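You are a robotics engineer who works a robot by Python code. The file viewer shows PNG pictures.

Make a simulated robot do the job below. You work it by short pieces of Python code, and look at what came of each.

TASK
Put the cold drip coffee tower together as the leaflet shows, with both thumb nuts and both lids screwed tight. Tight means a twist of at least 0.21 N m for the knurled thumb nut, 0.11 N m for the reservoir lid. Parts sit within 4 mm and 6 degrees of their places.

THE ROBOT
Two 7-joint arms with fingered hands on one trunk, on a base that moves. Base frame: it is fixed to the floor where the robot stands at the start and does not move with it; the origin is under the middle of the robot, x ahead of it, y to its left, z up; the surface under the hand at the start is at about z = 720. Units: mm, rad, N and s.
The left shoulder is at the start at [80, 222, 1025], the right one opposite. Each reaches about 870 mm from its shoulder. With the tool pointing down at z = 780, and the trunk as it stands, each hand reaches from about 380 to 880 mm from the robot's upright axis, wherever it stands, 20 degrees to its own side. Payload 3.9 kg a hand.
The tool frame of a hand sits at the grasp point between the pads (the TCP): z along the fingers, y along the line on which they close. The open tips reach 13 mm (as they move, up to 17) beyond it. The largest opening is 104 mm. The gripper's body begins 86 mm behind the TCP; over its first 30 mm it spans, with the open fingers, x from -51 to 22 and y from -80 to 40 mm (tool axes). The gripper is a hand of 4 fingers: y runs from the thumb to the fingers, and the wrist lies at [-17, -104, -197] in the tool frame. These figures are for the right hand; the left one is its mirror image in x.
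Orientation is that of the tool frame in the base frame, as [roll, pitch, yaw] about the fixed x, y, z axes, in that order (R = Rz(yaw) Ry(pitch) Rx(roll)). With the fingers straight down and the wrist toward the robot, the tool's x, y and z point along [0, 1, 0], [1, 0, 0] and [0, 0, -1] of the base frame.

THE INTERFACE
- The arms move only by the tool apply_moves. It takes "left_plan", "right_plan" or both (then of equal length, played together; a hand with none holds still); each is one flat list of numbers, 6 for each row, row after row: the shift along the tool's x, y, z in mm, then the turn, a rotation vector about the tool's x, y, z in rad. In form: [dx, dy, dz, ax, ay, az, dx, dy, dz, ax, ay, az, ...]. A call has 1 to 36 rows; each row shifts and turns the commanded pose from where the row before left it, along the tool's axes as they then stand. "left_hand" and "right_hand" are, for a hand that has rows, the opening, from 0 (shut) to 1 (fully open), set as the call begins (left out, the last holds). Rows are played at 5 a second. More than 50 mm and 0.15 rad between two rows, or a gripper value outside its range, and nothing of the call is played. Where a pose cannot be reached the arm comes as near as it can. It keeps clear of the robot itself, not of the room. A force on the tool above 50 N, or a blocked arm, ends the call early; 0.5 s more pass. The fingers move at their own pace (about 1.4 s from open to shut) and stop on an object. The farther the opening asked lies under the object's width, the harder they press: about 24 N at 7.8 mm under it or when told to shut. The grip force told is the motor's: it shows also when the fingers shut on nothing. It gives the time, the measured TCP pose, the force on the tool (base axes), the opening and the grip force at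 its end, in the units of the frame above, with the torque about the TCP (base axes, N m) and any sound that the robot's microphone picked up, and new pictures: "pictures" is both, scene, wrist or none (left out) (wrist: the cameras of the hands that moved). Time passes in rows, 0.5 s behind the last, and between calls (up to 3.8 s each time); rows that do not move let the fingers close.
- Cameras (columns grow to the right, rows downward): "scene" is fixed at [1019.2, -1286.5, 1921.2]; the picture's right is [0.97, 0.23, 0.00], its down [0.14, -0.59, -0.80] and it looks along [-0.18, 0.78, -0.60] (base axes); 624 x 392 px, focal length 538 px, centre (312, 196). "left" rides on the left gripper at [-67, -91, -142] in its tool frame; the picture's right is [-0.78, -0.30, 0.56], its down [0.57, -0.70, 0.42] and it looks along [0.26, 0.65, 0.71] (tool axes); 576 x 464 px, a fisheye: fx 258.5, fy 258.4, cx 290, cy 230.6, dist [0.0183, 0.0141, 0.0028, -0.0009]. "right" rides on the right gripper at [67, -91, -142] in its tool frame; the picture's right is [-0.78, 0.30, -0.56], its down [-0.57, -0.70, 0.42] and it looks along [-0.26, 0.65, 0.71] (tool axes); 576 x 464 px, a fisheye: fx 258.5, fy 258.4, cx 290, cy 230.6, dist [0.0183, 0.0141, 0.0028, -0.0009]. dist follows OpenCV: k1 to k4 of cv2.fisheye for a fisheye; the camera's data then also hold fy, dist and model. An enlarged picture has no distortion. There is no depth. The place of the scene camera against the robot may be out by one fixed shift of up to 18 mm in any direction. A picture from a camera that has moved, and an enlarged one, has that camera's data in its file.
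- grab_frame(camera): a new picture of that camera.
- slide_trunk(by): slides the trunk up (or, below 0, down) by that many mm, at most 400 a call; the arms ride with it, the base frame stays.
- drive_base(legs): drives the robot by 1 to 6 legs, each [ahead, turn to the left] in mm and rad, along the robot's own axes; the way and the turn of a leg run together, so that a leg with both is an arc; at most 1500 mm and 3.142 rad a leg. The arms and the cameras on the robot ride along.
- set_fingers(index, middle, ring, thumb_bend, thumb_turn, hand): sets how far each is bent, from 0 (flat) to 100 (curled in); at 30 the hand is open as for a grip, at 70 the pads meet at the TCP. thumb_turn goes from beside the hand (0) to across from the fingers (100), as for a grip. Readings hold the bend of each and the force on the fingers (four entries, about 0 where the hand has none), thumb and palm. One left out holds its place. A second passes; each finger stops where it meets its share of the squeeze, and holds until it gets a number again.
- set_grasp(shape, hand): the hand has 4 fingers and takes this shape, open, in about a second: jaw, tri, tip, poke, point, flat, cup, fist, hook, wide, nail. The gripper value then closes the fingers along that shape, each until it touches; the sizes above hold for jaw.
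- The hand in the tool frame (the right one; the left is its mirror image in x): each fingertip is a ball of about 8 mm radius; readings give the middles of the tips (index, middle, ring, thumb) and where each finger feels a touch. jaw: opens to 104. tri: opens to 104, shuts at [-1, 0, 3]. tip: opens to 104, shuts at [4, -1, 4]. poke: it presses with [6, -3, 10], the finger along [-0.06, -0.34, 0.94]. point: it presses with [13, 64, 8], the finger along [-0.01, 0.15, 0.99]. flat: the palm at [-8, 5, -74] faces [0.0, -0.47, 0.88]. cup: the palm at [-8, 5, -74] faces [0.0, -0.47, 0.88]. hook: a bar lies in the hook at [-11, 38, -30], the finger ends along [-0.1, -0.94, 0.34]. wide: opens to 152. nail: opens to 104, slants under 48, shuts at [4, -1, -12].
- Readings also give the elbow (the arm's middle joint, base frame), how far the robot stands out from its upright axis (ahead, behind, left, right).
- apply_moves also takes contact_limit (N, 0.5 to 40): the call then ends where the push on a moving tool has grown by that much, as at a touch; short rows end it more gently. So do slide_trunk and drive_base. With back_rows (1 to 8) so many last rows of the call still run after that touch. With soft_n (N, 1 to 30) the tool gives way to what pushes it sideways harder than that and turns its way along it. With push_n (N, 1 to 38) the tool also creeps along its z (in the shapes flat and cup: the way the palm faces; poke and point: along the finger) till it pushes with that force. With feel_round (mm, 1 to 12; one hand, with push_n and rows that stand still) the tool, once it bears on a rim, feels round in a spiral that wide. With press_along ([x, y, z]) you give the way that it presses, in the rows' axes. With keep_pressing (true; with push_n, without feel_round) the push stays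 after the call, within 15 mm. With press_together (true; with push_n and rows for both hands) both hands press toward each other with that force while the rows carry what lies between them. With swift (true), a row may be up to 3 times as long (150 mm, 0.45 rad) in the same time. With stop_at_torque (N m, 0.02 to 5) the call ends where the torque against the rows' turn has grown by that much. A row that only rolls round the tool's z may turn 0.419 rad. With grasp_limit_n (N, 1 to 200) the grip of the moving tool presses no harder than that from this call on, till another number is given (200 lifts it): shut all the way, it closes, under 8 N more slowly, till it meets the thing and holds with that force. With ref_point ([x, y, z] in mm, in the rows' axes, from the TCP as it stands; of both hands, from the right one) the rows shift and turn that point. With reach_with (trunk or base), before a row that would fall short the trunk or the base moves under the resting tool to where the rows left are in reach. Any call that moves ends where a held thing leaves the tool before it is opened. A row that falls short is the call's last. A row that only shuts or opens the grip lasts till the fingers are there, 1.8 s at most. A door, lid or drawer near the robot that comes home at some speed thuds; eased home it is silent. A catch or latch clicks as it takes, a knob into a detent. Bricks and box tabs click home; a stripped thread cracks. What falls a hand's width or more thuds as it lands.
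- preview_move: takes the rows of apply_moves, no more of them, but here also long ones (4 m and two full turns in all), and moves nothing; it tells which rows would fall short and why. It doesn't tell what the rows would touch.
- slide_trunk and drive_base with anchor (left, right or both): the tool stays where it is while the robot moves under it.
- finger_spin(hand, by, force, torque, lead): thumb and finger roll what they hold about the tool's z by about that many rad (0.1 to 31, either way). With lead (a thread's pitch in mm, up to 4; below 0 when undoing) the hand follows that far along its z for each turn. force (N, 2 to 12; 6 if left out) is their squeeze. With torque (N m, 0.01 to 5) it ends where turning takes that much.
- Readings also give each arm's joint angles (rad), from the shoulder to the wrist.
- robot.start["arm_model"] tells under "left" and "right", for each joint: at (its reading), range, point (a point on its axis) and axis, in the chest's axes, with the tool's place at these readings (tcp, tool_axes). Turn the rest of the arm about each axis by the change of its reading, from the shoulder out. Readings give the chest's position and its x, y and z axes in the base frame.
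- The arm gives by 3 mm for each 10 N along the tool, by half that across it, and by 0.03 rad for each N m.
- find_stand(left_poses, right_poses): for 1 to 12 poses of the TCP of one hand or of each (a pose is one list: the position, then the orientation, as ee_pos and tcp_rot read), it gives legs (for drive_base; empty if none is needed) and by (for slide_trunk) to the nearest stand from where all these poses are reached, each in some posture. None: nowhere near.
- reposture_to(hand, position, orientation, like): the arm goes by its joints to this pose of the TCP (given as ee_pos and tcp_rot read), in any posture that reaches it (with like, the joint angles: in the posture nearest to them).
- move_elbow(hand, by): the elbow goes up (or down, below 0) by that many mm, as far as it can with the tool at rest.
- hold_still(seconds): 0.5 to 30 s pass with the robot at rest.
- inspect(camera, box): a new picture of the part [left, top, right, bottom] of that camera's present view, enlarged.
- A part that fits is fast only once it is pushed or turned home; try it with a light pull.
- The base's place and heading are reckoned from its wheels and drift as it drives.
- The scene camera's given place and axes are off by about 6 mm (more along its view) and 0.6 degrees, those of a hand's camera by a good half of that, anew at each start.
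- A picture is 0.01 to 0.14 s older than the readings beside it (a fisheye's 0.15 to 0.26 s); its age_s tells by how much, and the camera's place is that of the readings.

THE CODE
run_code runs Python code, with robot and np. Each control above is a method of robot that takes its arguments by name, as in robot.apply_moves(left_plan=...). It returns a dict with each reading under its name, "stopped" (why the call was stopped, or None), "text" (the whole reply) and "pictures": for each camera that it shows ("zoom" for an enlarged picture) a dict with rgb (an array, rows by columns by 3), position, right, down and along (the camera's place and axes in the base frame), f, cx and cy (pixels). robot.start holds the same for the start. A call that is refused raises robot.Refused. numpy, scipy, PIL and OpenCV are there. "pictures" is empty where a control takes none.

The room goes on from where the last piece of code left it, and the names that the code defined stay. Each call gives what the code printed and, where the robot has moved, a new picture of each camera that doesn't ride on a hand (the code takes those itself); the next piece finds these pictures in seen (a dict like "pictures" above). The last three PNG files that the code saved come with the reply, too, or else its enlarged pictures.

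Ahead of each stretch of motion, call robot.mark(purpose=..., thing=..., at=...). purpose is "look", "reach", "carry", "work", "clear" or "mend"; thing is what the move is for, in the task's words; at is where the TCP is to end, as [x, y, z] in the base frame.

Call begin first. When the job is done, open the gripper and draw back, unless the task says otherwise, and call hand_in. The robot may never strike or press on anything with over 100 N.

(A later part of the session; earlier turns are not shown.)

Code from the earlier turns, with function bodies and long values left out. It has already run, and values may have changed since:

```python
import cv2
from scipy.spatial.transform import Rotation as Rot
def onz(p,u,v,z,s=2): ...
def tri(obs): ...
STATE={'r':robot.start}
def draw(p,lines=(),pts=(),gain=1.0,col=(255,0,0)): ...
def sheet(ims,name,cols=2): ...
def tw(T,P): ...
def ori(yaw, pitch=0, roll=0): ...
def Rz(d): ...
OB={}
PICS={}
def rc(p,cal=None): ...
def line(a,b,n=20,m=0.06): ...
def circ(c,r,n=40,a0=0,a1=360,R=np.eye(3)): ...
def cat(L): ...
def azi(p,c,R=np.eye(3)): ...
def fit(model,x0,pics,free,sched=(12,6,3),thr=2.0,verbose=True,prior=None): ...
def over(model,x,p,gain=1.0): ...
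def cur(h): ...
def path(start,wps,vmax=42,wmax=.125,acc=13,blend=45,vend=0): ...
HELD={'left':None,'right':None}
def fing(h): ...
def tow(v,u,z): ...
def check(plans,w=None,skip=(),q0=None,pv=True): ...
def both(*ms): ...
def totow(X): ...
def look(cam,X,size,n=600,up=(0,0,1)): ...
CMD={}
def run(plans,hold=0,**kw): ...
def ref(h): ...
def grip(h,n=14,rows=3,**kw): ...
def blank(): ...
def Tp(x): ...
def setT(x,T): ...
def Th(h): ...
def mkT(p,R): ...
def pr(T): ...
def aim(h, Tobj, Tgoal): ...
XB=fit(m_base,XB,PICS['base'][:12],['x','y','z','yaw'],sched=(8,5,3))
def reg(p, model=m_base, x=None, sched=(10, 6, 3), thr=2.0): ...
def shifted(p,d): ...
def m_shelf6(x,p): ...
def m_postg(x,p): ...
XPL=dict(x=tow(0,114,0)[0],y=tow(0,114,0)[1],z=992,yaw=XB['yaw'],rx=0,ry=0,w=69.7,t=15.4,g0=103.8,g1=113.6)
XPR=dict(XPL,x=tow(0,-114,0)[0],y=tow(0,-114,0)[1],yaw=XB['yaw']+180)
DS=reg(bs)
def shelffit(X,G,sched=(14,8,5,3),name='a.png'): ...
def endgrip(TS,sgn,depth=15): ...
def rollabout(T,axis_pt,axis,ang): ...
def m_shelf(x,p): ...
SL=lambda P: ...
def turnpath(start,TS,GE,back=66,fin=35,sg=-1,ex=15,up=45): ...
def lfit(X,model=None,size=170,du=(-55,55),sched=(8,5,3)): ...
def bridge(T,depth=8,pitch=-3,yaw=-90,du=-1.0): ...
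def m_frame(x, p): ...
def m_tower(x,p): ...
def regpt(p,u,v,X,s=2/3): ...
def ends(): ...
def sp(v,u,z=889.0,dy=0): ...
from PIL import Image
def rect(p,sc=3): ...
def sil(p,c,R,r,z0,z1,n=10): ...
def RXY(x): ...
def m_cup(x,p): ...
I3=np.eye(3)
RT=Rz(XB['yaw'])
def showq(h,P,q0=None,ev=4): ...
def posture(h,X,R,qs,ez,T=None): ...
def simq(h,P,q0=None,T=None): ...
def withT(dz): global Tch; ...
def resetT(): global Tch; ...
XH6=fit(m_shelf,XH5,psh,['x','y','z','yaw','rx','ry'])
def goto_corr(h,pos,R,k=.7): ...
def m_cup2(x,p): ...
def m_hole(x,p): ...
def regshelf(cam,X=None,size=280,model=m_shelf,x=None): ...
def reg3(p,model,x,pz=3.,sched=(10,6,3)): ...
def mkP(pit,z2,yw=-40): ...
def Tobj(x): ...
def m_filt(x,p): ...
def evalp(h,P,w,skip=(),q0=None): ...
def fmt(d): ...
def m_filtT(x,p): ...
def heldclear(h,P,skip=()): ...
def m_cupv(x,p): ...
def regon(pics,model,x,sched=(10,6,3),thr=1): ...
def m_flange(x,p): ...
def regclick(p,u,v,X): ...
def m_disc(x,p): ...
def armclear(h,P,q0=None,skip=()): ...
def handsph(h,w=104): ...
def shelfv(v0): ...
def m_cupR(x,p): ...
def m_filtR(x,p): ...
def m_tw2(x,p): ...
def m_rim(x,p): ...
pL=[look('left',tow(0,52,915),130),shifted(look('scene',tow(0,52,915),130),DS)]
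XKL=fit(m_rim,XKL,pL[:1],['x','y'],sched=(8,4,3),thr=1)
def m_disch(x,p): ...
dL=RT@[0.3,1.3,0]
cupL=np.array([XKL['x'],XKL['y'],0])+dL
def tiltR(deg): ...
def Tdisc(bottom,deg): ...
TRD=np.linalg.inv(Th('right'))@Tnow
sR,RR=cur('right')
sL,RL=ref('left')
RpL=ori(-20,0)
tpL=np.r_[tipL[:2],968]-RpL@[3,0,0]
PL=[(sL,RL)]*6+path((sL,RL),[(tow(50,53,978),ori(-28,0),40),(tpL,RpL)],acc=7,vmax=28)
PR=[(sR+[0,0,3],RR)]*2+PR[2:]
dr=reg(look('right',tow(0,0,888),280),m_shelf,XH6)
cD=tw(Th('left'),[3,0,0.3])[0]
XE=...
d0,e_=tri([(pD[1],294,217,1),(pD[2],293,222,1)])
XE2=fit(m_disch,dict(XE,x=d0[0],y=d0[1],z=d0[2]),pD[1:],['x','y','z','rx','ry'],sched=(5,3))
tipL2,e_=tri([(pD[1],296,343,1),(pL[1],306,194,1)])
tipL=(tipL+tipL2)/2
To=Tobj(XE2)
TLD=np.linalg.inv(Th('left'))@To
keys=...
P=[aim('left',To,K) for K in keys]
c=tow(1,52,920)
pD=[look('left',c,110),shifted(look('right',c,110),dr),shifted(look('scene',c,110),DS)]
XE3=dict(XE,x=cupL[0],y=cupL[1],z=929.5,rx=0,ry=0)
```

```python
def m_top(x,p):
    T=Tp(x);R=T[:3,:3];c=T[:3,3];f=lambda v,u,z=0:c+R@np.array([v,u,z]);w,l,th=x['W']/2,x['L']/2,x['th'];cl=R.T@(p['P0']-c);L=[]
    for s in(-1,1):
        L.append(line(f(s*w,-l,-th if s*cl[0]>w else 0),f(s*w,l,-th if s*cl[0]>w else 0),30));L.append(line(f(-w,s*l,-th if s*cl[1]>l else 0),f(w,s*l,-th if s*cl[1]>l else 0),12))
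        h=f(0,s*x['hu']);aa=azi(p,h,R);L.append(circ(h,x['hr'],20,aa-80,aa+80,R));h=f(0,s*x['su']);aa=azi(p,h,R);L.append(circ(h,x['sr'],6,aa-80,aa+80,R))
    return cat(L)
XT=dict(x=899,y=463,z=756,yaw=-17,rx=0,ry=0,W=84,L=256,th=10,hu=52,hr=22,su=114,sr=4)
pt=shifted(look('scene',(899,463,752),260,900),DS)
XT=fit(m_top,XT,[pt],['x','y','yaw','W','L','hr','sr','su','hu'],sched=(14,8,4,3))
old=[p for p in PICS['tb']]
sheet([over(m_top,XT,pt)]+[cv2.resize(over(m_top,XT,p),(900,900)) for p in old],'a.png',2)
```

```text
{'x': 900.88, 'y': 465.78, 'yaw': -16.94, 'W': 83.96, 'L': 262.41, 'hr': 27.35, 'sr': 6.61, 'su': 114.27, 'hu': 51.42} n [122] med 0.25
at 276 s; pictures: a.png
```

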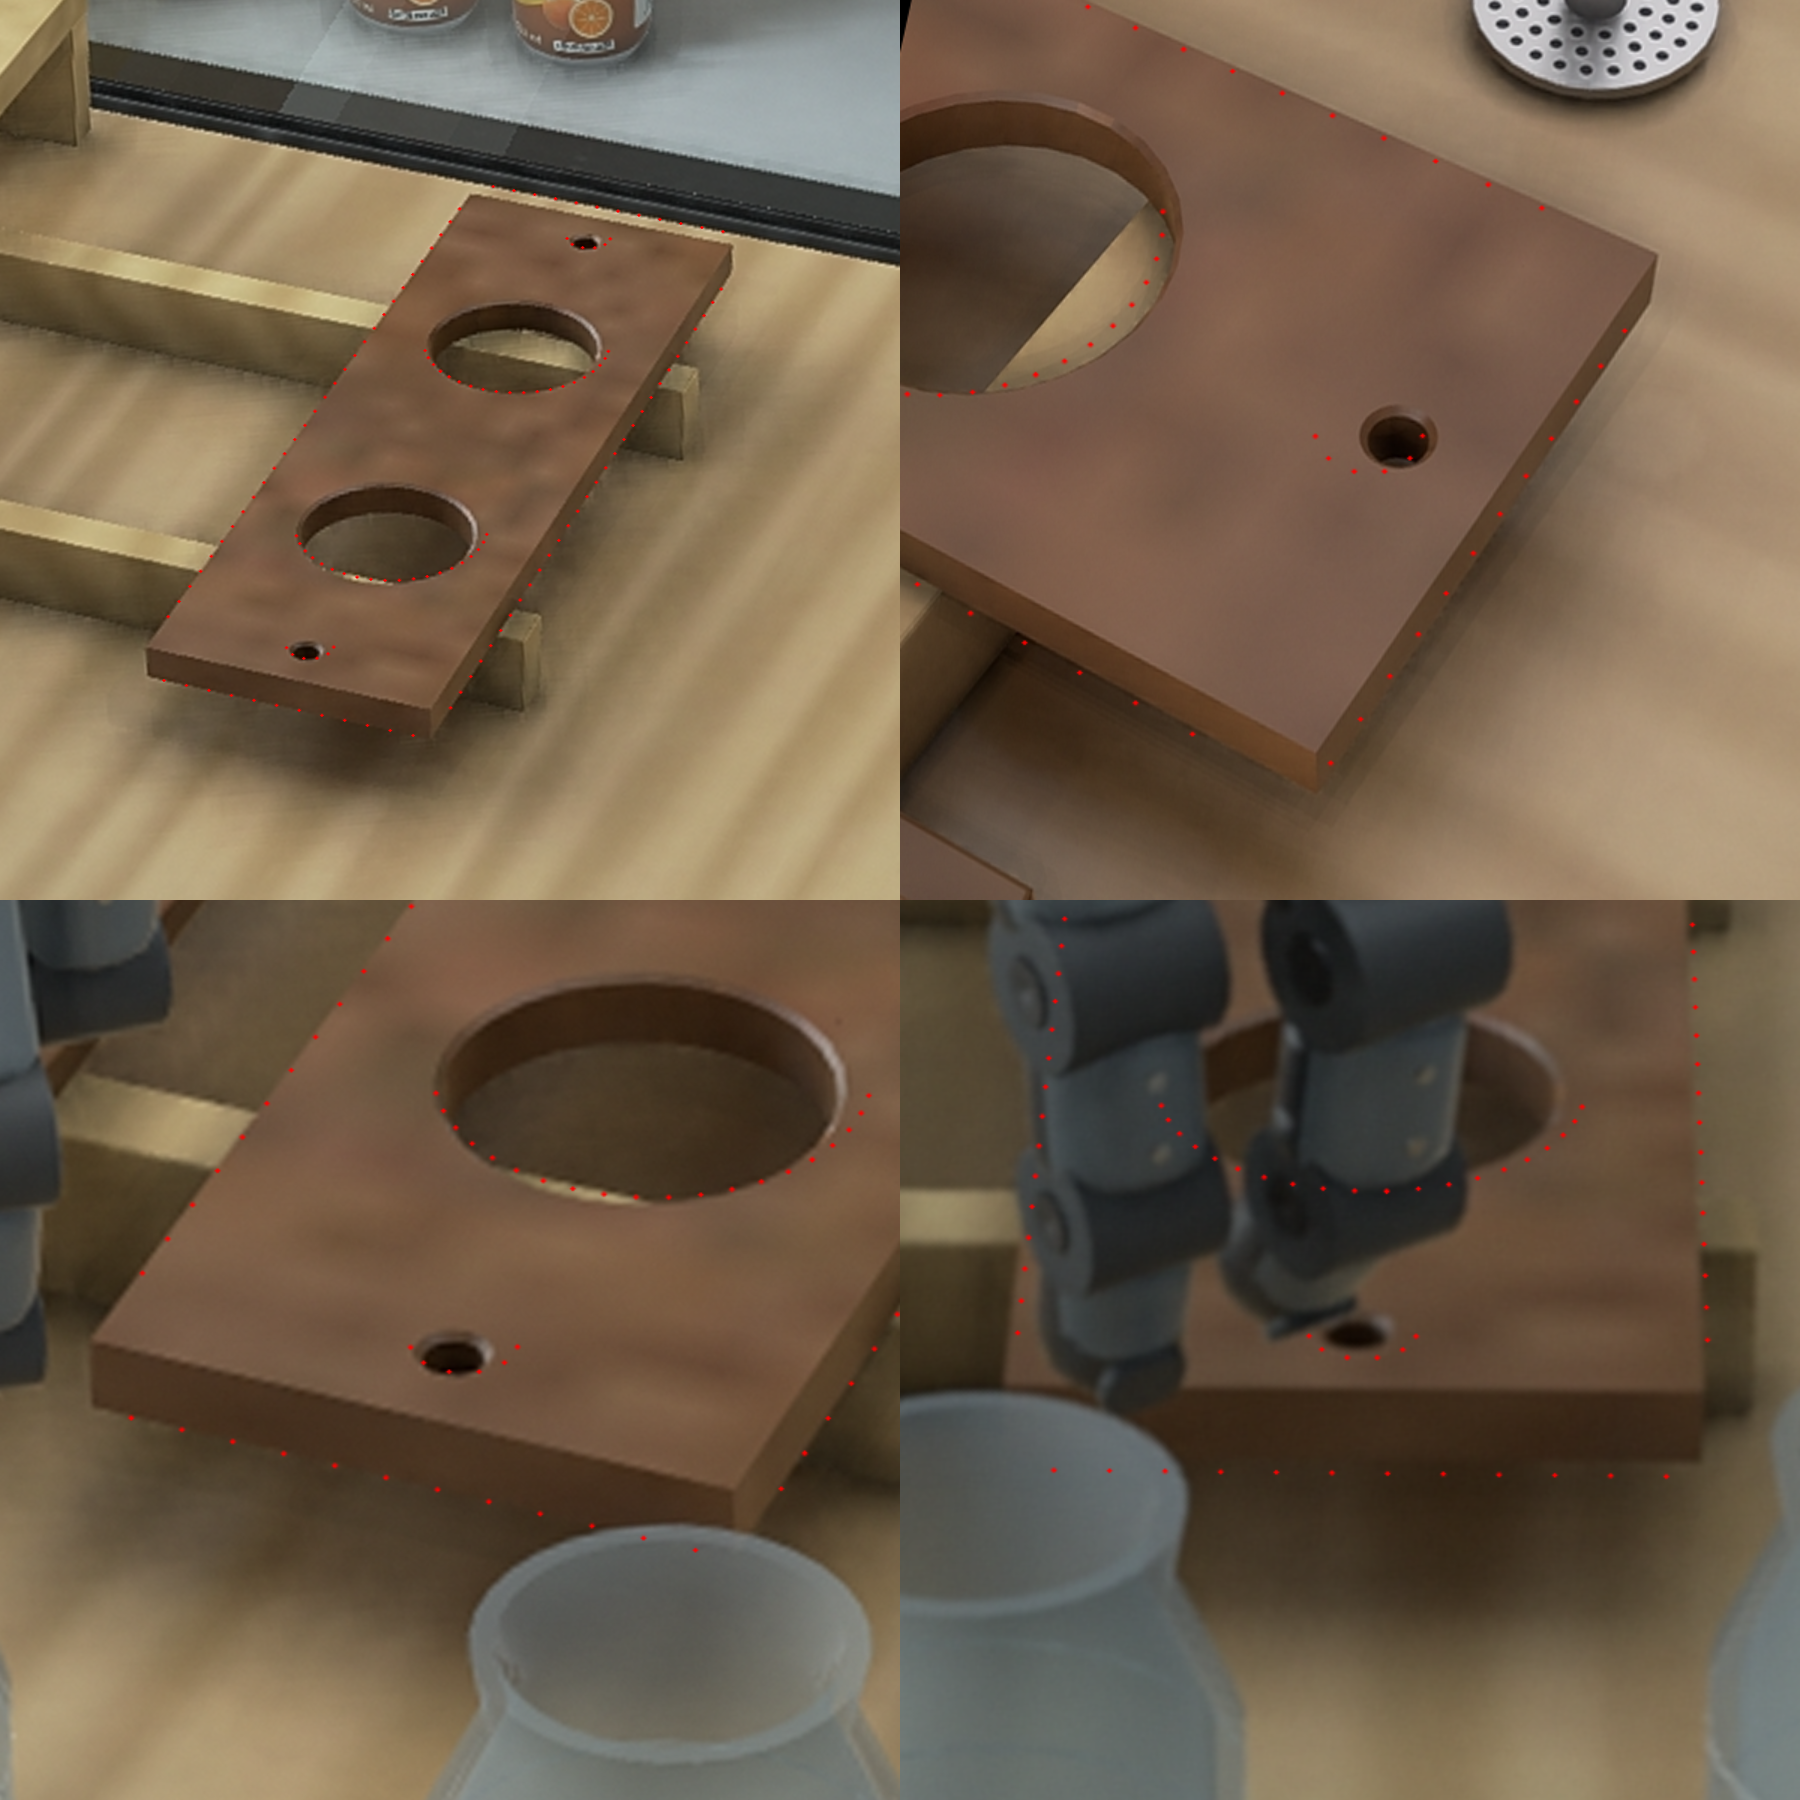

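```python
XT.update(x=899.5,y=463.5,L=256,hr=25,sr=4.5,su=114,hu=52)
XT=fit(m_top,XT,[pt],['x','y','yaw','W','hr'],sched=(6,4,3));Ti=np.linalg.inv(Tp(XT))
for uv in((200,271),(200,283),(690,367),(680,390),(150,531),(150,560),(535,615),(525,640)): print(uv,tw(Ti,onz(pt,*uv,746,1))[0])
sL,RL=cur('left');gT,RgT=bridge(Tp(XT),8,0,90,0);print(gT)
OB['discL']=(tow(1,52,925),RT,(25,25,5));OB['stemL']=(tow(1,52,936),RT,(5,5,6));HELD['left']=None
for pit in(0,-3):
  gT,RgT=bridge(Tp(XT),8,pit,90,0)
  P=[(sL,RL)]*2+path((sL,RL),[(sL+[0,0,48],None,20),(tow(115,55,975),ori(-15,0),60),((880,250,880),ori(30,0),120),(gT+[0,-10,70],RgT,30),(gT+[0,0,35],RgT,1),(gT,RgT)],acc=10)
  print(fmt(evalp('left',P,66,('topb','discL','stemL','cupL'))),armclear('left',P));showq('left',P,None,4)
Image.fromarray(over(m_top,XT,pt)).save('a.png')
```

```text
{'x': 900.02, 'y': 462.89, 'yaw': -16.95, 'W': 83.98, 'hr': 25.31} n [132] med 0.26
(200, 271) [-108.21   72.5   -10.  ]
(200, 283) [-105.64   66.23  -10.  ]
(690, 367) [ 47.47  74.16 -10.  ]
(680, 390) [ 48.78  61.36 -10.  ]
(150, 531) [-68.7  -61.67 -10.  ]
(150, 560) [-63.07 -75.2  -10.  ]
(535, 615) [ 48.58 -62.36 -10.  ]
(525, 640) [ 50.16 -74.82 -10.  ]
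[900.02 462.89 751.8 ]
J4 1.82 J6 1.01 dq 0.14 lim 0.69 cl 17 em 0.0008 q [ 0.78  0.82 -1.45  0.72  0.9  -1.01  2.06] el [ 559.  381. 1141.] (96, 'sheet')
     4 [ 716. -113.  953.] [ 1.21  0.63 -1.51  1.82  0.59 -1.25  1.62] [ 614.  283. 1216.]
     8 [830. -90. 967.] [ 1.26  0.61 -1.46  1.51  0.71 -1.16  1.5 ] [ 617.  273. 1229.]
     12 [855.  66. 927.] [ 1.09  0.91 -1.46  1.69  0.62 -1.21  1.73] [ 598.  369. 1222.]
     16 [876. 222. 887.] [ 0.94  1.12 -1.45  1.67  0.61 -1.18  1.91] [ 566.  432. 1222.]
     20 [892. 367. 846.] [ 0.84  1.15 -1.42  1.42  0.73 -1.18  2.09] [ 552.  447. 1211.]
     24 [900. 463. 787.] [ 0.79  0.96 -1.42  0.95  0.88 -1.1   2.1 ] [ 557.  413. 1168.]
     27 [900. 463. 752.] [ 0.78  0.82 -1.45  0.72  0.9  -1.01  2.06] [ 559.  381. 1141.]
J4 1.82 J6 0.98 dq 0.14 lim 0.68 cl 17 em 0.0008 q [ 0.78  0.83 -1.43  0.71  0.96 -0.98  2.  ] el [ 560.  382. 1143.] (97, 'sheet')
     4 [ 716. -113.  953.] [ 1.21  0.63 -1.51  1.82  0.59 -1.25  1.62] [ 614.  283. 1216.]
     8 [830. -90. 967.] [ 1.26  0.61 -1.46  1.51  0.71 -1.16  1.5 ] [ 617.  273. 1229.]
     12 [855.  66. 927.] [ 1.09  0.91 -1.46  1.69  0.62 -1.21  1.73] [ 598.  369. 1222.]
     16 [876. 222. 887.] [ 0.94  1.12 -1.44  1.67  0.61 -1.17  1.91] [ 566.  432. 1223.]
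     20 [892. 368. 846.] [ 0.84  1.15 -1.41  1.42  0.77 -1.16  2.07] [ 551.  449. 1213.]
     24 [900. 463. 787.] [ 0.8   0.97 -1.41  0.94  0.93 -1.07  2.05] [ 557.  415. 1171.]
     27 [900. 463. 752.] [ 0.78  0.83 -1.43  0.71  0.96 -0.98  2.  ] [ 560.  382. 1143.]
at 276 s; pictures: a.png
```

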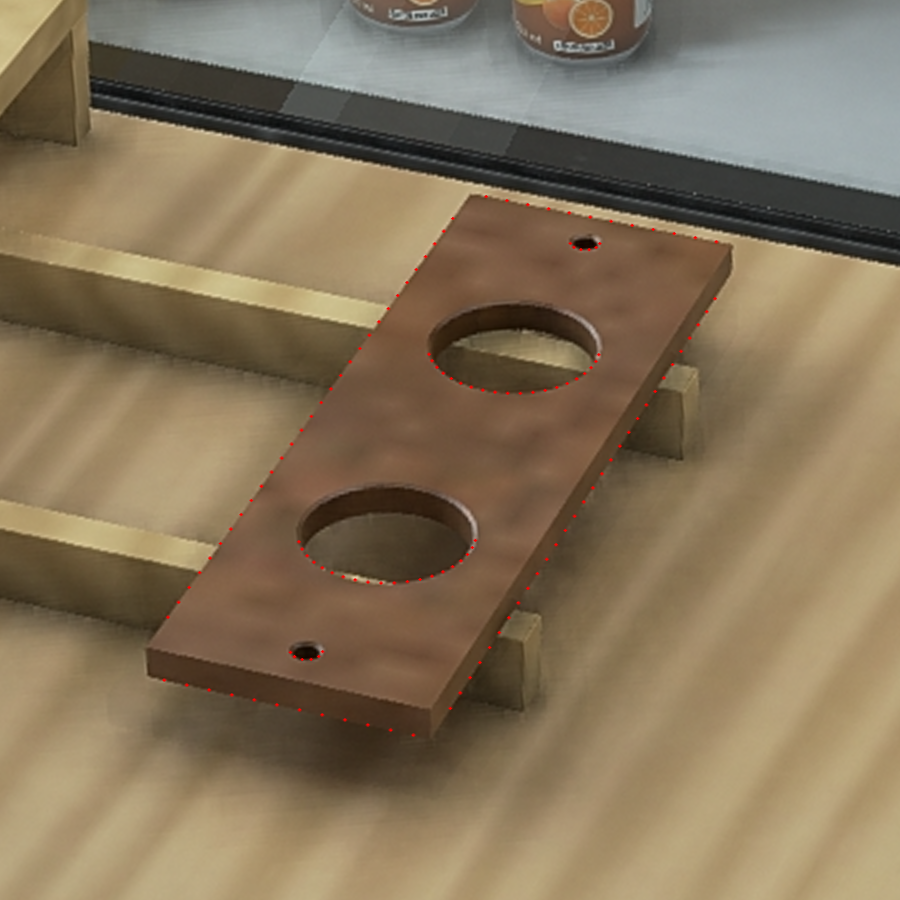

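```python
gT,RgT=bridge(Tp(XT),8,-2,90,1.5);TH=np.linalg.inv(mkT(gT,RgT))@Tp(XT)
HB=[list(tw(TH,[v,u,-5])[0])+[7] for v in(-37,0,37) for u in np.linspace(-123,123,11)]
Tgoal=mkT(tow(0,0,1002.3),Rz(XB['yaw']+180));pT,RT_=pr(Tgoal@np.linalg.inv(TH))
PLr=[(sL,RL)]*2+path((sL,RL),[(sL+[0,0,48],None,20),(tow(115,55,975),ori(-15,0),60),((880,250,880),ori(30,0),120),(gT+[0,-15,70],RgT,30),(gT+[0,0,38],RgT)],acc=10)
Q,_=simq('left',PLr+path(PLr[-1],[(gT,RgT)]));qg=Q[-1]
HELD['left']=HB
for ym,y2 in((20,-65),(0,-80),(35,-50)):
    P=path((gT,RgT),[(gT+[0,0,70],None,40),((880,290,900),ori(ym,-2),100),((840,60,1035),ori(y2,-2),100),(pT+[25,5,45],RT_,30),(pT+[0,0,33],RT_)],acc=7,vmax=32,wmax=.11)
    print(ym,len(P),fmt(evalp('left',P,52,('topb',),qg)),armclear('left',P,qg),heldclear('left',P,('topb',)))
showq('left',P,qg,4);HELD['left']=None
```

```text
20 37 J4 1.87 J6 0.66 dq 0.16 lim 0.64 cl 38 em 0.0008 q [ 1.43  0.64 -1.37  1.57  1.7  -0.85 -0.27] el [ 624.  262. 1285.] (106, 'sheet') 11
0 39 J4 1.82 J6 0.54 dq 0.18 lim 0.69 cl 40 em 0.0009 q [ 1.48  0.65 -1.43  1.57  1.76 -0.81 -0.28] el [ 624.  260. 1298.] (106, 'sheet') 11
35 35 J4 1.9 J6 0.75 dq 0.16 lim 0.61 cl 36 em 0.0007 q [ 1.41  0.64 -1.34  1.57  1.68 -0.87 -0.27] el [ 624.  263. 1277.] (106, 'sheet') 11
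     4 [900. 457. 814.] [ 0.81  1.06 -1.39  1.08  0.9  -1.13  2.08] [ 554.  433. 1189.]
     8 [887. 350. 873.] [ 0.86  1.23 -1.4   1.55  0.75 -1.16  1.99] [ 546.  461. 1230.]
     12 [874. 256. 920.] [ 0.94  1.28 -1.4   1.77  0.69 -1.09  1.76] [ 548.  464. 1252.]
     16 [862. 189. 960.] [ 1.02  1.31 -1.4   1.88  0.74 -0.94  1.42] [ 550.  464. 1270.]
     20 [851. 123. 998.] [ 1.14  1.29 -1.41  1.9   0.95 -0.8   0.97] [ 562.  451. 1288.]
     24 [ 828.   43. 1030.] [ 1.28  1.18 -1.4   1.85  1.29 -0.75  0.45] [ 586.  415. 1299.]
     28 [ 779.  -64. 1040.] [ 1.36  0.92 -1.36  1.72  1.55 -0.8   0.01] [ 615.  345. 1293.]
     32 [ 731. -153. 1041.] [ 1.41  0.64 -1.31  1.52  1.72 -0.9  -0.33] [ 624.  265. 1280.]
     35 [ 708. -162. 1031.] [ 1.41  0.64 -1.34  1.57  1.68 -0.87 -0.27] [ 624.  263. 1277.]
at 276 s; pictures: none, as the robot has not moved
```

```python
check({'left':PLr},w={'left':70},skip=('discL','stemL','cupL'),pv=False)
robot.mark(purpose='reach',thing='top board',at=list(gT+[0,0,38]))
r=run({'left':PLr},hold=1,left_hand=0.67);fing('left')
pl=look('left',(900,463,754),230,900);XT2=fit(m_top,XT,[pl],['x','y','yaw'],sched=(14,8,4,3))
pa=[shifted(look('right',tow(0,52,915),130),dr),shifted(look('scene',tow(0,52,915),130),DS)]
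x_=fit(m_disch,dict(XE3,arcs={'right':[(-75,75),(120,240)],'scene':[(-75,75),(100,260)]}),pa,['x','y','z','rx','ry'],sched=(10,6,3));print(totow([x_['x'],x_['y'],x_['z']]))
sheet([cv2.resize(over(m_top,XT2,pl),(600,600))]+[over(m_disch,x_,p) for p in pa],'a.png',3)
```

```text
rows 26 {('left', 'hand'): (17, 'studL', 6, 'row 1'), ('left', 'arm'): (97, 'studL', 15, 'row 10')} between arms 114
   left end q [ 0.8   0.98 -1.41  0.95  0.91 -1.08  2.07] elbow [ 557.  416. 1171.] limit margin 0.69
t 282.7 stopped None
  left [902.2, 463.8, 786.9] yaw/pitch/roll 72.8 -2.2 -0.2 F [-0.4, -0.1, -0.1] M [-0.03, 0.0, 0.02] w 70.3 gf 0.0 
    q [0.782, 0.972, -1.384, 0.944, 0.895, -1.079, 2.061] elbow [555.6, 417.0, 1166.8]
   miss [ 1.7  -0.65 -2.9 ] [-0.2  -0.12 -0.22]
left tips [[-11.0, 41.9, 4.2], [10.5, 41.9, 4.0], [29.8, -6.2, -54.1], [-0.6, -44.4, 2.2]] ff [0.1, 0.0, 0.1, 0.0, 0.1, 0.1] bend [43.0, 44.0, 95.0, 42.0, 99.0] tri
{'x': 902.13, 'y': 461.54, 'yaw': -17.24} n [85] med 0.92
{'x': 717.56, 'y': -110.29, 'z': 930.54, 'rx': 0.95, 'ry': -0.85} n [55, 67] med 0.62
[  2.06  50.84 930.54]
at 283 s; pictures: scene, a.png
```

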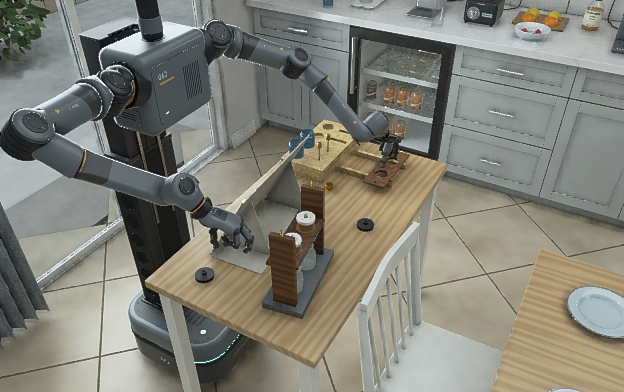

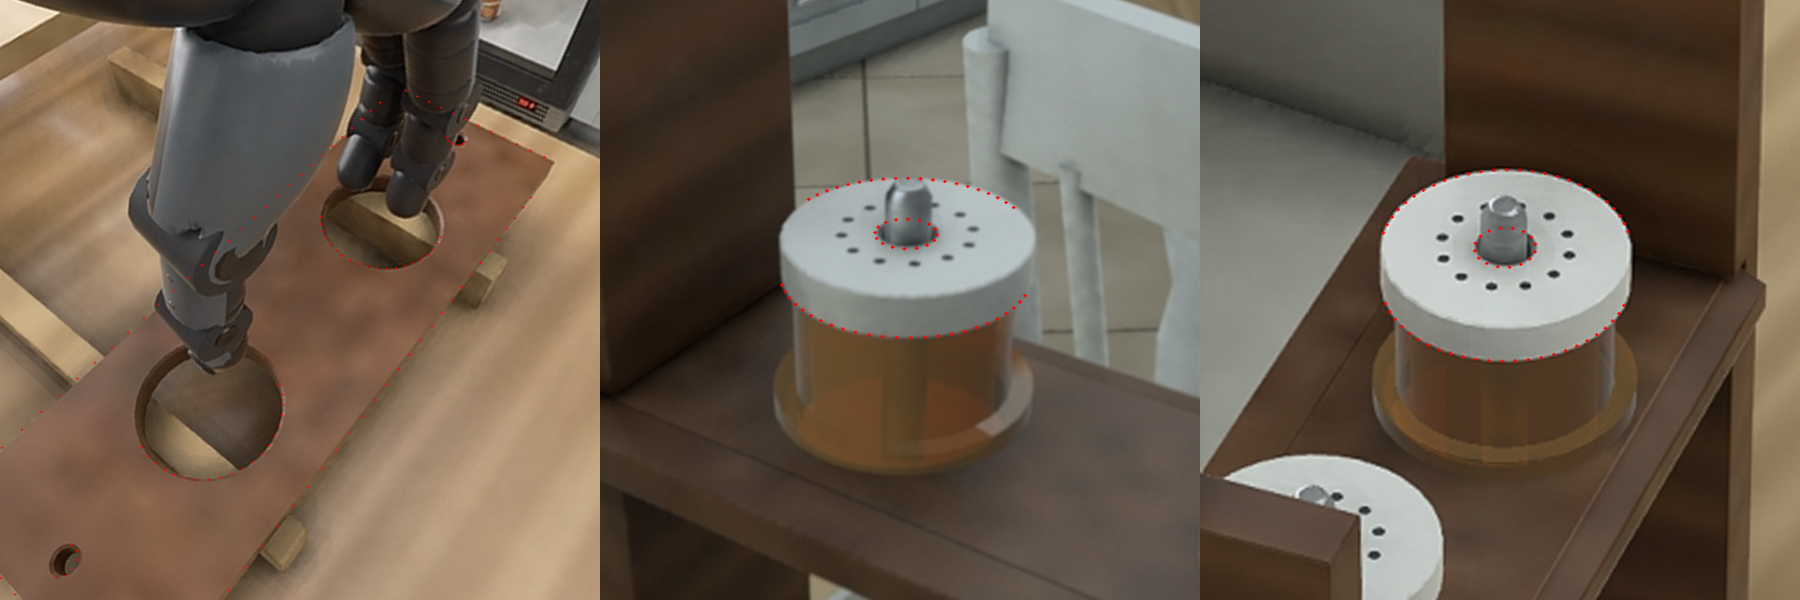

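```python
XT2.update(x=901.7,y=461.8,yaw=-17.1);gT,RgT=bridge(Tp(XT2),7.5,-2,90,1.5);pg,Rg2=goto_corr('left',gT,RgT,.8)
P=path(ref('left'),[(pg+[0,0,22],Rg2,8),(pg,Rg2)],vmax=12,acc=6)
robot.mark(purpose='reach',thing='top board',at=list(gT))
r=run({'left':P},hold=1,contact_limit=6);print(gT)
if not r['stopped']:
    r=grip('left',16,5)
pl=look('left',(900,463,754),230,900);XT3=fit(m_top,XT2,[pl],['x','y','yaw'],sched=(14,8,4,3))
sheet([cv2.resize(over(m_top,XT3,pl),(600,600)),look('scene',(900,463,760),160)],'a.png',2)
```

```text
t 284.6 stopped None
  left [902.8, 463.1, 754.3] yaw/pitch/roll 72.8 -2.2 -0.2 F [0.2, -0.1, -0.6] M [-0.02, 0.01, -0.01] w 70.3 gf 0.1 
    q [0.771, 0.82, -1.4, 0.705, 0.913, -0.993, 2.009] elbow [560.1, 382.8, 1139.8]
   miss [ 1.98 -0.78 -0.32] [-0.36 -0.21 -0.24]
[902.18 463.36 752.3 ]
t 286.6 stopped None
  left [902.8, 463.0, 754.3] yaw/pitch/roll 72.8 -2.0 -0.1 F [0.0, -0.5, 0.7] M [0.04, -0.02, -0.02] w 50.8 gf 15.9 
    q [0.773, 0.819, -1.401, 0.707, 0.911, -0.993, 2.011] elbow [560.1, 382.6, 1140.1]
   miss [ 1.98 -0.88 -0.32] [-0.17 -0.21 -0.24]
   {'left_mean force': [-0.05, 0.02, -0.1], 'left_touch': [[-11.6, 28.8, 3.6], [13.5, 27.3, 4.3], None, [0.3, -30.3, 3.5]]}
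left tips [[-9.5, 32.5, 2.9], [10.9, 31.9, 4.0], [30.2, -5.6, -61.7], [1.0, -35.8, 3.3]] ff [8.2, 7.7, 0.0, 0.0, 15.7, 0.0] bend [50.0, 52.0, 100.0, 49.0, 100.0] tri
{'x': 900.8, 'y': 461.75, 'yaw': -17.69} n [88] med 0.66
at 287 s; pictures: scene, a.png
```

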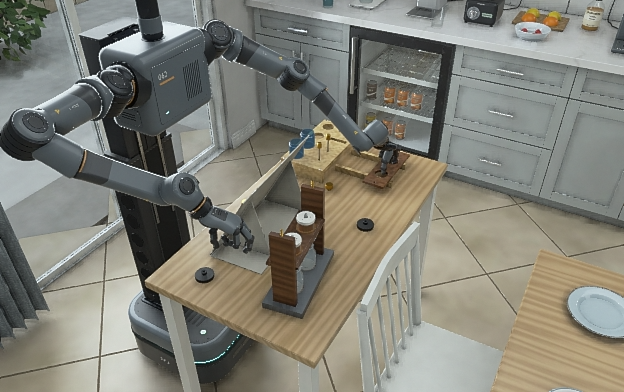

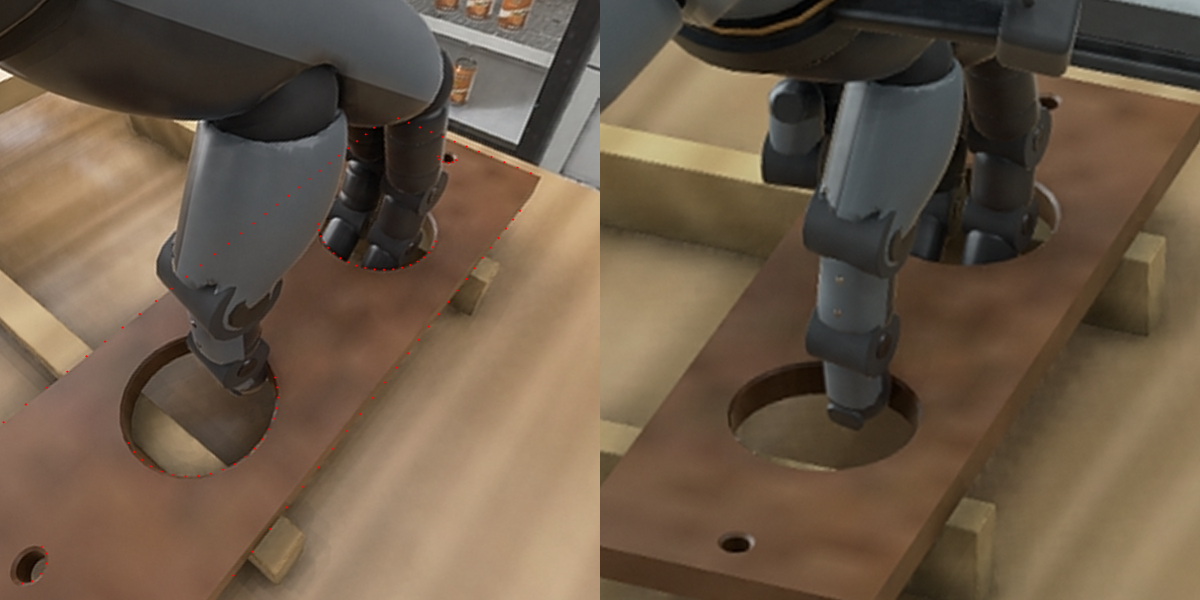

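```python
def vis_model(model,h,cam_excl):
    def m(x,p):
        P_,T_=model(x,p);k=np.ones(len(P_),bool)
        for hh in h:
            p_,R_=cur(hh);S=handsph(hh,STATE['r'][hh+'_grip_width']).copy();S[:,:3]=S[:,:3]@R_.T+p_
            if 'vis' not in p or p['vis'][0]!=id(m):
                o=p['position'];d=P_-o;L=np.linalg.norm(d,axis=1);d=d/L[:,None]
                for s_ in S:
                    if np.linalg.norm(s_[:3]-o)<s_[3]+15: continue
                    t=np.clip((s_[:3]-o)@d.T,0,L);k&=np.linalg.norm(o+d*t[:,None]-s_[:3],axis=1)>s_[3]+cam_excl
        key=(p['position'].round(1).tobytes(),len(P_))
        if key not in m.mask: m.mask[key]=k
        k=m.mask[key];return P_[k],T_[k]
    m.mask={};return m
mt=vis_model(m_top,['left'],3)
XT4=fit(mt,XT3,[pl],['x','y','z','yaw'],sched=(6,4,3));print(tw(np.linalg.inv(Th('left')),[XT4['x'],XT4['y'],XT4['z']]))
ps=shifted(look('scene',(900,463,752),260,900),DS);XT5=fit(vis_model(m_top,['left'],3),XT,[ps],['x','y','yaw'],sched=(6,4,3))
ps2=shifted(look('scene',(890,430,752),70),DS)
tp_=tw(Th('left'),np.array(STATE['r']['left_fingertips'])[3])[0]
sheet([cv2.resize(over(mt,XT4,pl),(600,600)),draw(rc(ps2),pts=[tp_])],'a.png',2)
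```

```text
{'x': 900.8, 'y': 461.77, 'z': 756.02, 'yaw': -17.67} n [71] med 0.56
[[ 1.55 -1.82 -1.66]]
{'x': 899.55, 'y': 462.37, 'yaw': -17.46} n [90] med 0.3
at 287 s; pictures: a.png
```

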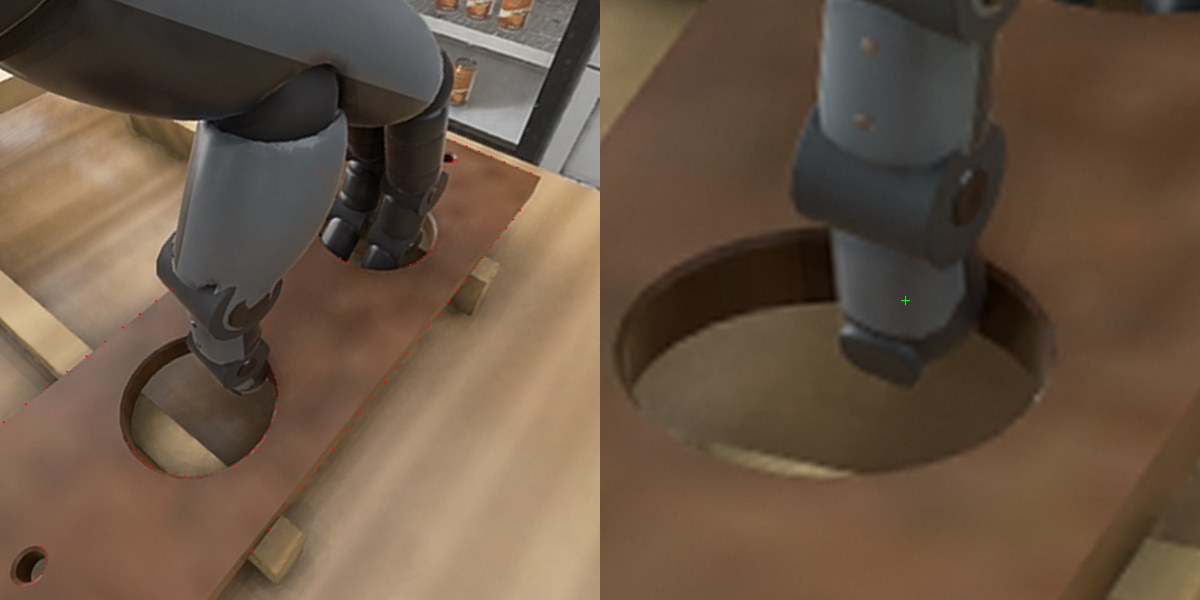

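```python
s,Rs=ref('left');Rn=ori(72.6,-1,0)@Rot.from_matrix(cur('left')[1].T@Rs).as_matrix()
robot.mark(purpose='reach',thing='top board',at=list(cur('left')[0]-[0,0,3.5]))
r=run({'left':[(s,Rs),(s+[-.5,0,-3.8],Rn)]},left_hand=0.57)
r=grip('left',18,3)
pl=look('left',(900,463,754),230,900);mt=vis_model(m_top,['left'],3)
XT4=fit(mt,XT4,[pl],['x','y','z','yaw'],sched=(8,4,3));print(tw(np.linalg.inv(Th('left')),[XT4['x'],XT4['y'],XT4['z']]));blank()
```

```text
t 288.1 stopped None
  left [902.3, 462.5, 750.4] yaw/pitch/roll 72.9 -0.8 -0.1 F [-0.5, -0.5, -0.4] M [0.03, -0.03, 0.0] w 60.7 gf 0.0 
    q [0.771, 0.798, -1.412, 0.684, 0.892, -0.997, 2.026] elbow [556.0, 375.2, 1135.2]
   miss [ 1.98 -1.38 -0.42] [ 0.   -0.38  0.05]
t 289.4 stopped None
  left [902.4, 462.7, 750.2] yaw/pitch/roll 72.9 -0.8 -0.1 F [0.7, -0.1, 0.3] M [0.01, 0.01, 0.01] w 50.9 gf 18.2 
    q [0.771, 0.798, -1.412, 0.684, 0.892, -0.995, 2.026] elbow [556.0, 375.2, 1135.2]
   miss [ 2.08 -1.18 -0.62] [-0.05 -0.36  0.05]
   {'left_mean force': [0.25, -0.03, 0.1], 'left_touch': [[-11.7, 30.0, 4.0], [14.1, 28.3, 4.0], None, [0.6, -29.4, 3.1]]}
left tips [[-10.4, 33.7, 4.3], [11.0, 32.7, 4.5], [30.1, -7.2, -61.0], [-0.4, -35.1, 3.5]] ff [9.4, 8.6, 0.0, 0.0, 17.7, 0.0] bend [50.0, 51.0, 100.0, 50.0, 100.0] tri
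{'x': 899.82, 'y': 462.43, 'z': 756.81, 'yaw': -17.42} n [68] med 0.45
[[ 2.38 -1.12 -6.6 ]]
at 289 s; pictures: scene, n.png
```

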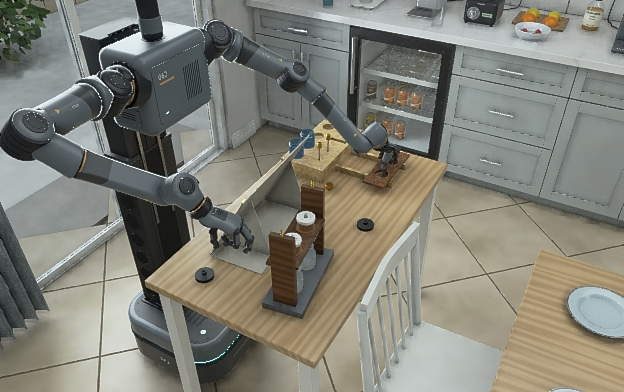

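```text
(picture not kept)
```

```python
s,Rs=ref('left');TH=np.linalg.inv(Th('left'))@Tp(XT4)
robot.mark(purpose='carry',thing='top board',at=list(pT+[0,0,28]))
r=run({'left':path((s,Rs),[(s+[0,0,30],None)],vmax=14,acc=6)},hold=1);fing('left')
x0=setT(XT4,Th('left')@TH)
pl=look('left',(900,463,785),230,900);ps=shifted(look('scene',(900,463,782),260,900),DS);mt=vis_model(m_top,['left'],3)
x1_=fit(mt,x0,[pl],['x','y','z','yaw','rx','ry'],sched=(10,5,3));x2_=fit(mt,x0,[pl,ps],['x','y','z','yaw','rx','ry'],sched=(10,5,3))
print({k:round(x0[k],2) for k in('x','y','z','yaw','rx','ry')})
sheet([cv2.resize(over(mt,x2_,pl),(700,700)),cv2.resize(over(mt,x2_,ps),(700,700))],'a.png',2)
```

```text
t 290.7 stopped None
  left [902.3, 462.9, 780.0] yaw/pitch/roll 72.9 -0.8 -0.1 F [0.6, -0.8, -0.9] M [-0.01, -0.02, 0.01] w 50.7 gf 18.1 
    q [0.792, 0.934, -1.422, 0.892, 0.892, -1.065, 2.079] elbow [561.5, 410.0, 1163.2]
   miss [ 1.98 -0.98 -0.82] [ 0.   -0.38  0.05]
   {'left_touch': [[-12.1, 30.1, 4.0], [14.2, 28.2, 3.9], None, [-0.2, -29.0, 2.4]]}
left tips [[-10.4, 33.7, 4.3], [11.0, 32.7, 4.5], [29.8, -4.9, -64.1], [-0.4, -35.1, 3.5]] ff [9.4, 8.5, 0.0, 0.0, 17.8, 0.1] bend [50.0, 51.0, 100.0, 50.0, 100.0] tri
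{'x': 901.23, 'y': 463.26, 'z': 785.84, 'yaw': -17.54, 'rx': -0.36, 'ry': -1.93} n [75] med 0.39
{'x': 899.69, 'y': 462.81, 'z': 785.78, 'yaw': -17.45, 'rx': 0.19, 'ry': -1.43} n [56, 93] med 0.43
{'x': np.float64(899.72), 'y': np.float64(462.62), 'z': np.float64(786.61), 'yaw': np.float64(-17.42), 'rx': np.float64(0.1), 'ry': np.float64(-0.03)}
at 291 s; pictures: scene, a.png
```

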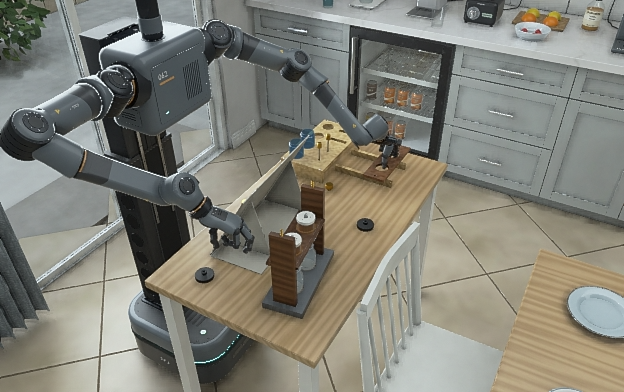

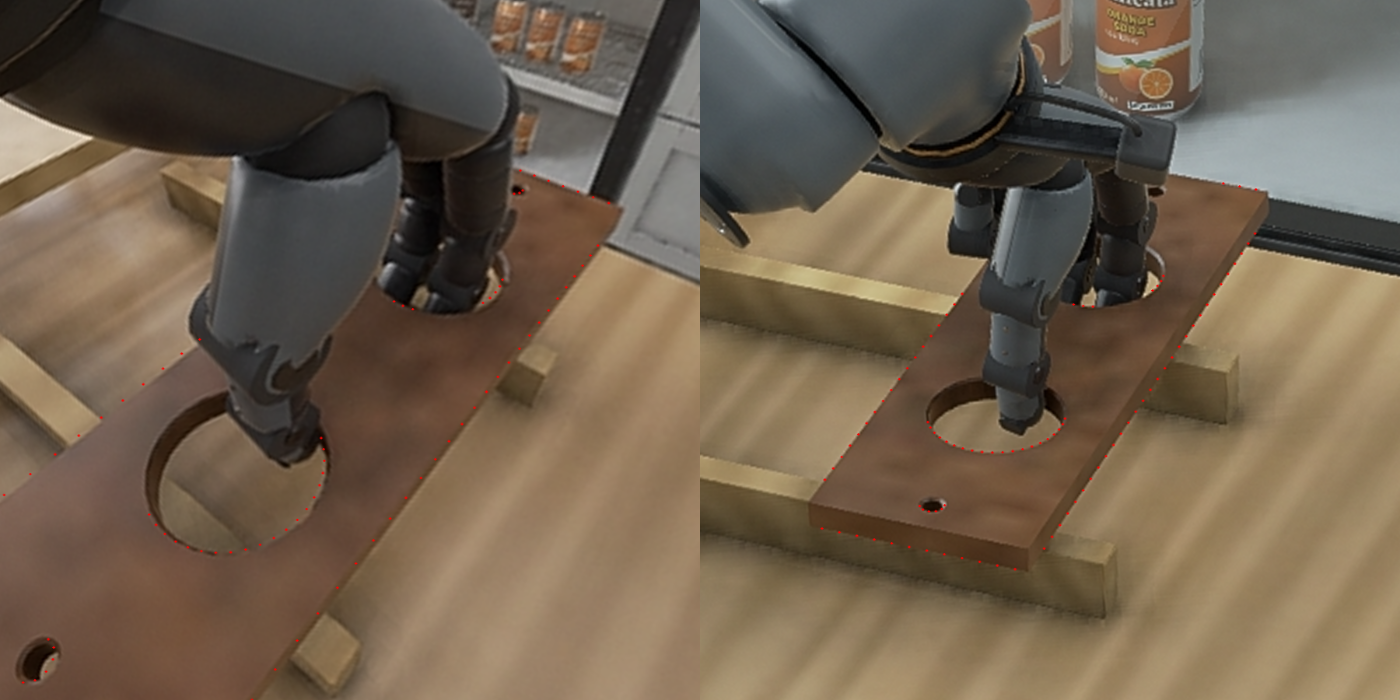

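```python
TH=np.linalg.inv(Th('left'))@Tp(x2_);HELD['left']=[list(tw(TH,[v,u,-5])[0])+[7] for v in(-37,0,37) for u in np.linspace(-123,123,11)]
OB.pop('topb');pT,RT_=pr(Tgoal@np.linalg.inv(TH));s,Rs=ref('left')
P=path((s,Rs),[(s+[0,-5,45],None,40),((880,290,900),ori(30,-1),100),((840,60,1040),ori(-55,-1),100),(pT+[25,5,48],RT_,30),(pT+[0,0,31],RT_)],acc=7,vmax=33,wmax=.115)
print(len(P));q=check({'left':P},w={'left':52},pv=False)
r=run({'left':P},hold=1 if len(P)<36 else 0);fing('left')
x0=setT(XT4,Th('left')@TH);c=np.array([x0['x'],x0['y'],x0['z']])
pb=[look('left',c,260,900),shifted(look('right',c-[0,0,15],290,900),dr),shifted(look('scene',c-[0,0,15],260,900),DS)]
sheet([cv2.resize(over(both((m_top,x0),(m_postg,XPL),(m_postg,XPR)),x0,p),(800,800)) for p in pb],'a.png',2)
```

```text
34
rows 34 {('left', 'hand'): (36, 'studL', 50, 'row 28'), ('left', 'arm'): (118, 'sheet', 14, 'row 8'), ('left', 'held'): (9, 'studR', 21, 'row 34')} between arms 109
   left end q [ 1.42  0.66 -1.37  1.6   1.67 -0.82 -0.25] elbow [ 624.  268. 1281.] limit margin 0.61
t 297.8 stopped None
  left [704.9, -159.6, 1027.0] yaw/pitch/roll -97.4 -0.9 0.6 F [0.5, -0.6, -1.1] M [-0.02, -0.01, -0.02] w 50.6 gf 17.6 
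    q [1.426, 0.667, -1.379, 1.62, 1.67, -0.813, -0.241] elbow [623.7, 270.1, 1278.5]
   miss [-1.26  1.29 -0.48] [-0.23  0.04 -0.02]
   {'left_touch': [[-12.2, 29.8, 4.1], [13.9, 29.0, 4.0], None, [-0.3, -28.8, 2.7]]}
left tips [[-10.4, 33.7, 4.3], [11.0, 32.7, 4.5], [29.8, -4.9, -64.1], [-0.4, -35.1, 3.5]] ff [9.9, 9.1, 0.1, 0.0, 17.5, 0.0] bend [50.0, 51.0, 100.0, 50.0, 100.0] tri
at 298 s; pictures: scene, a.png
```

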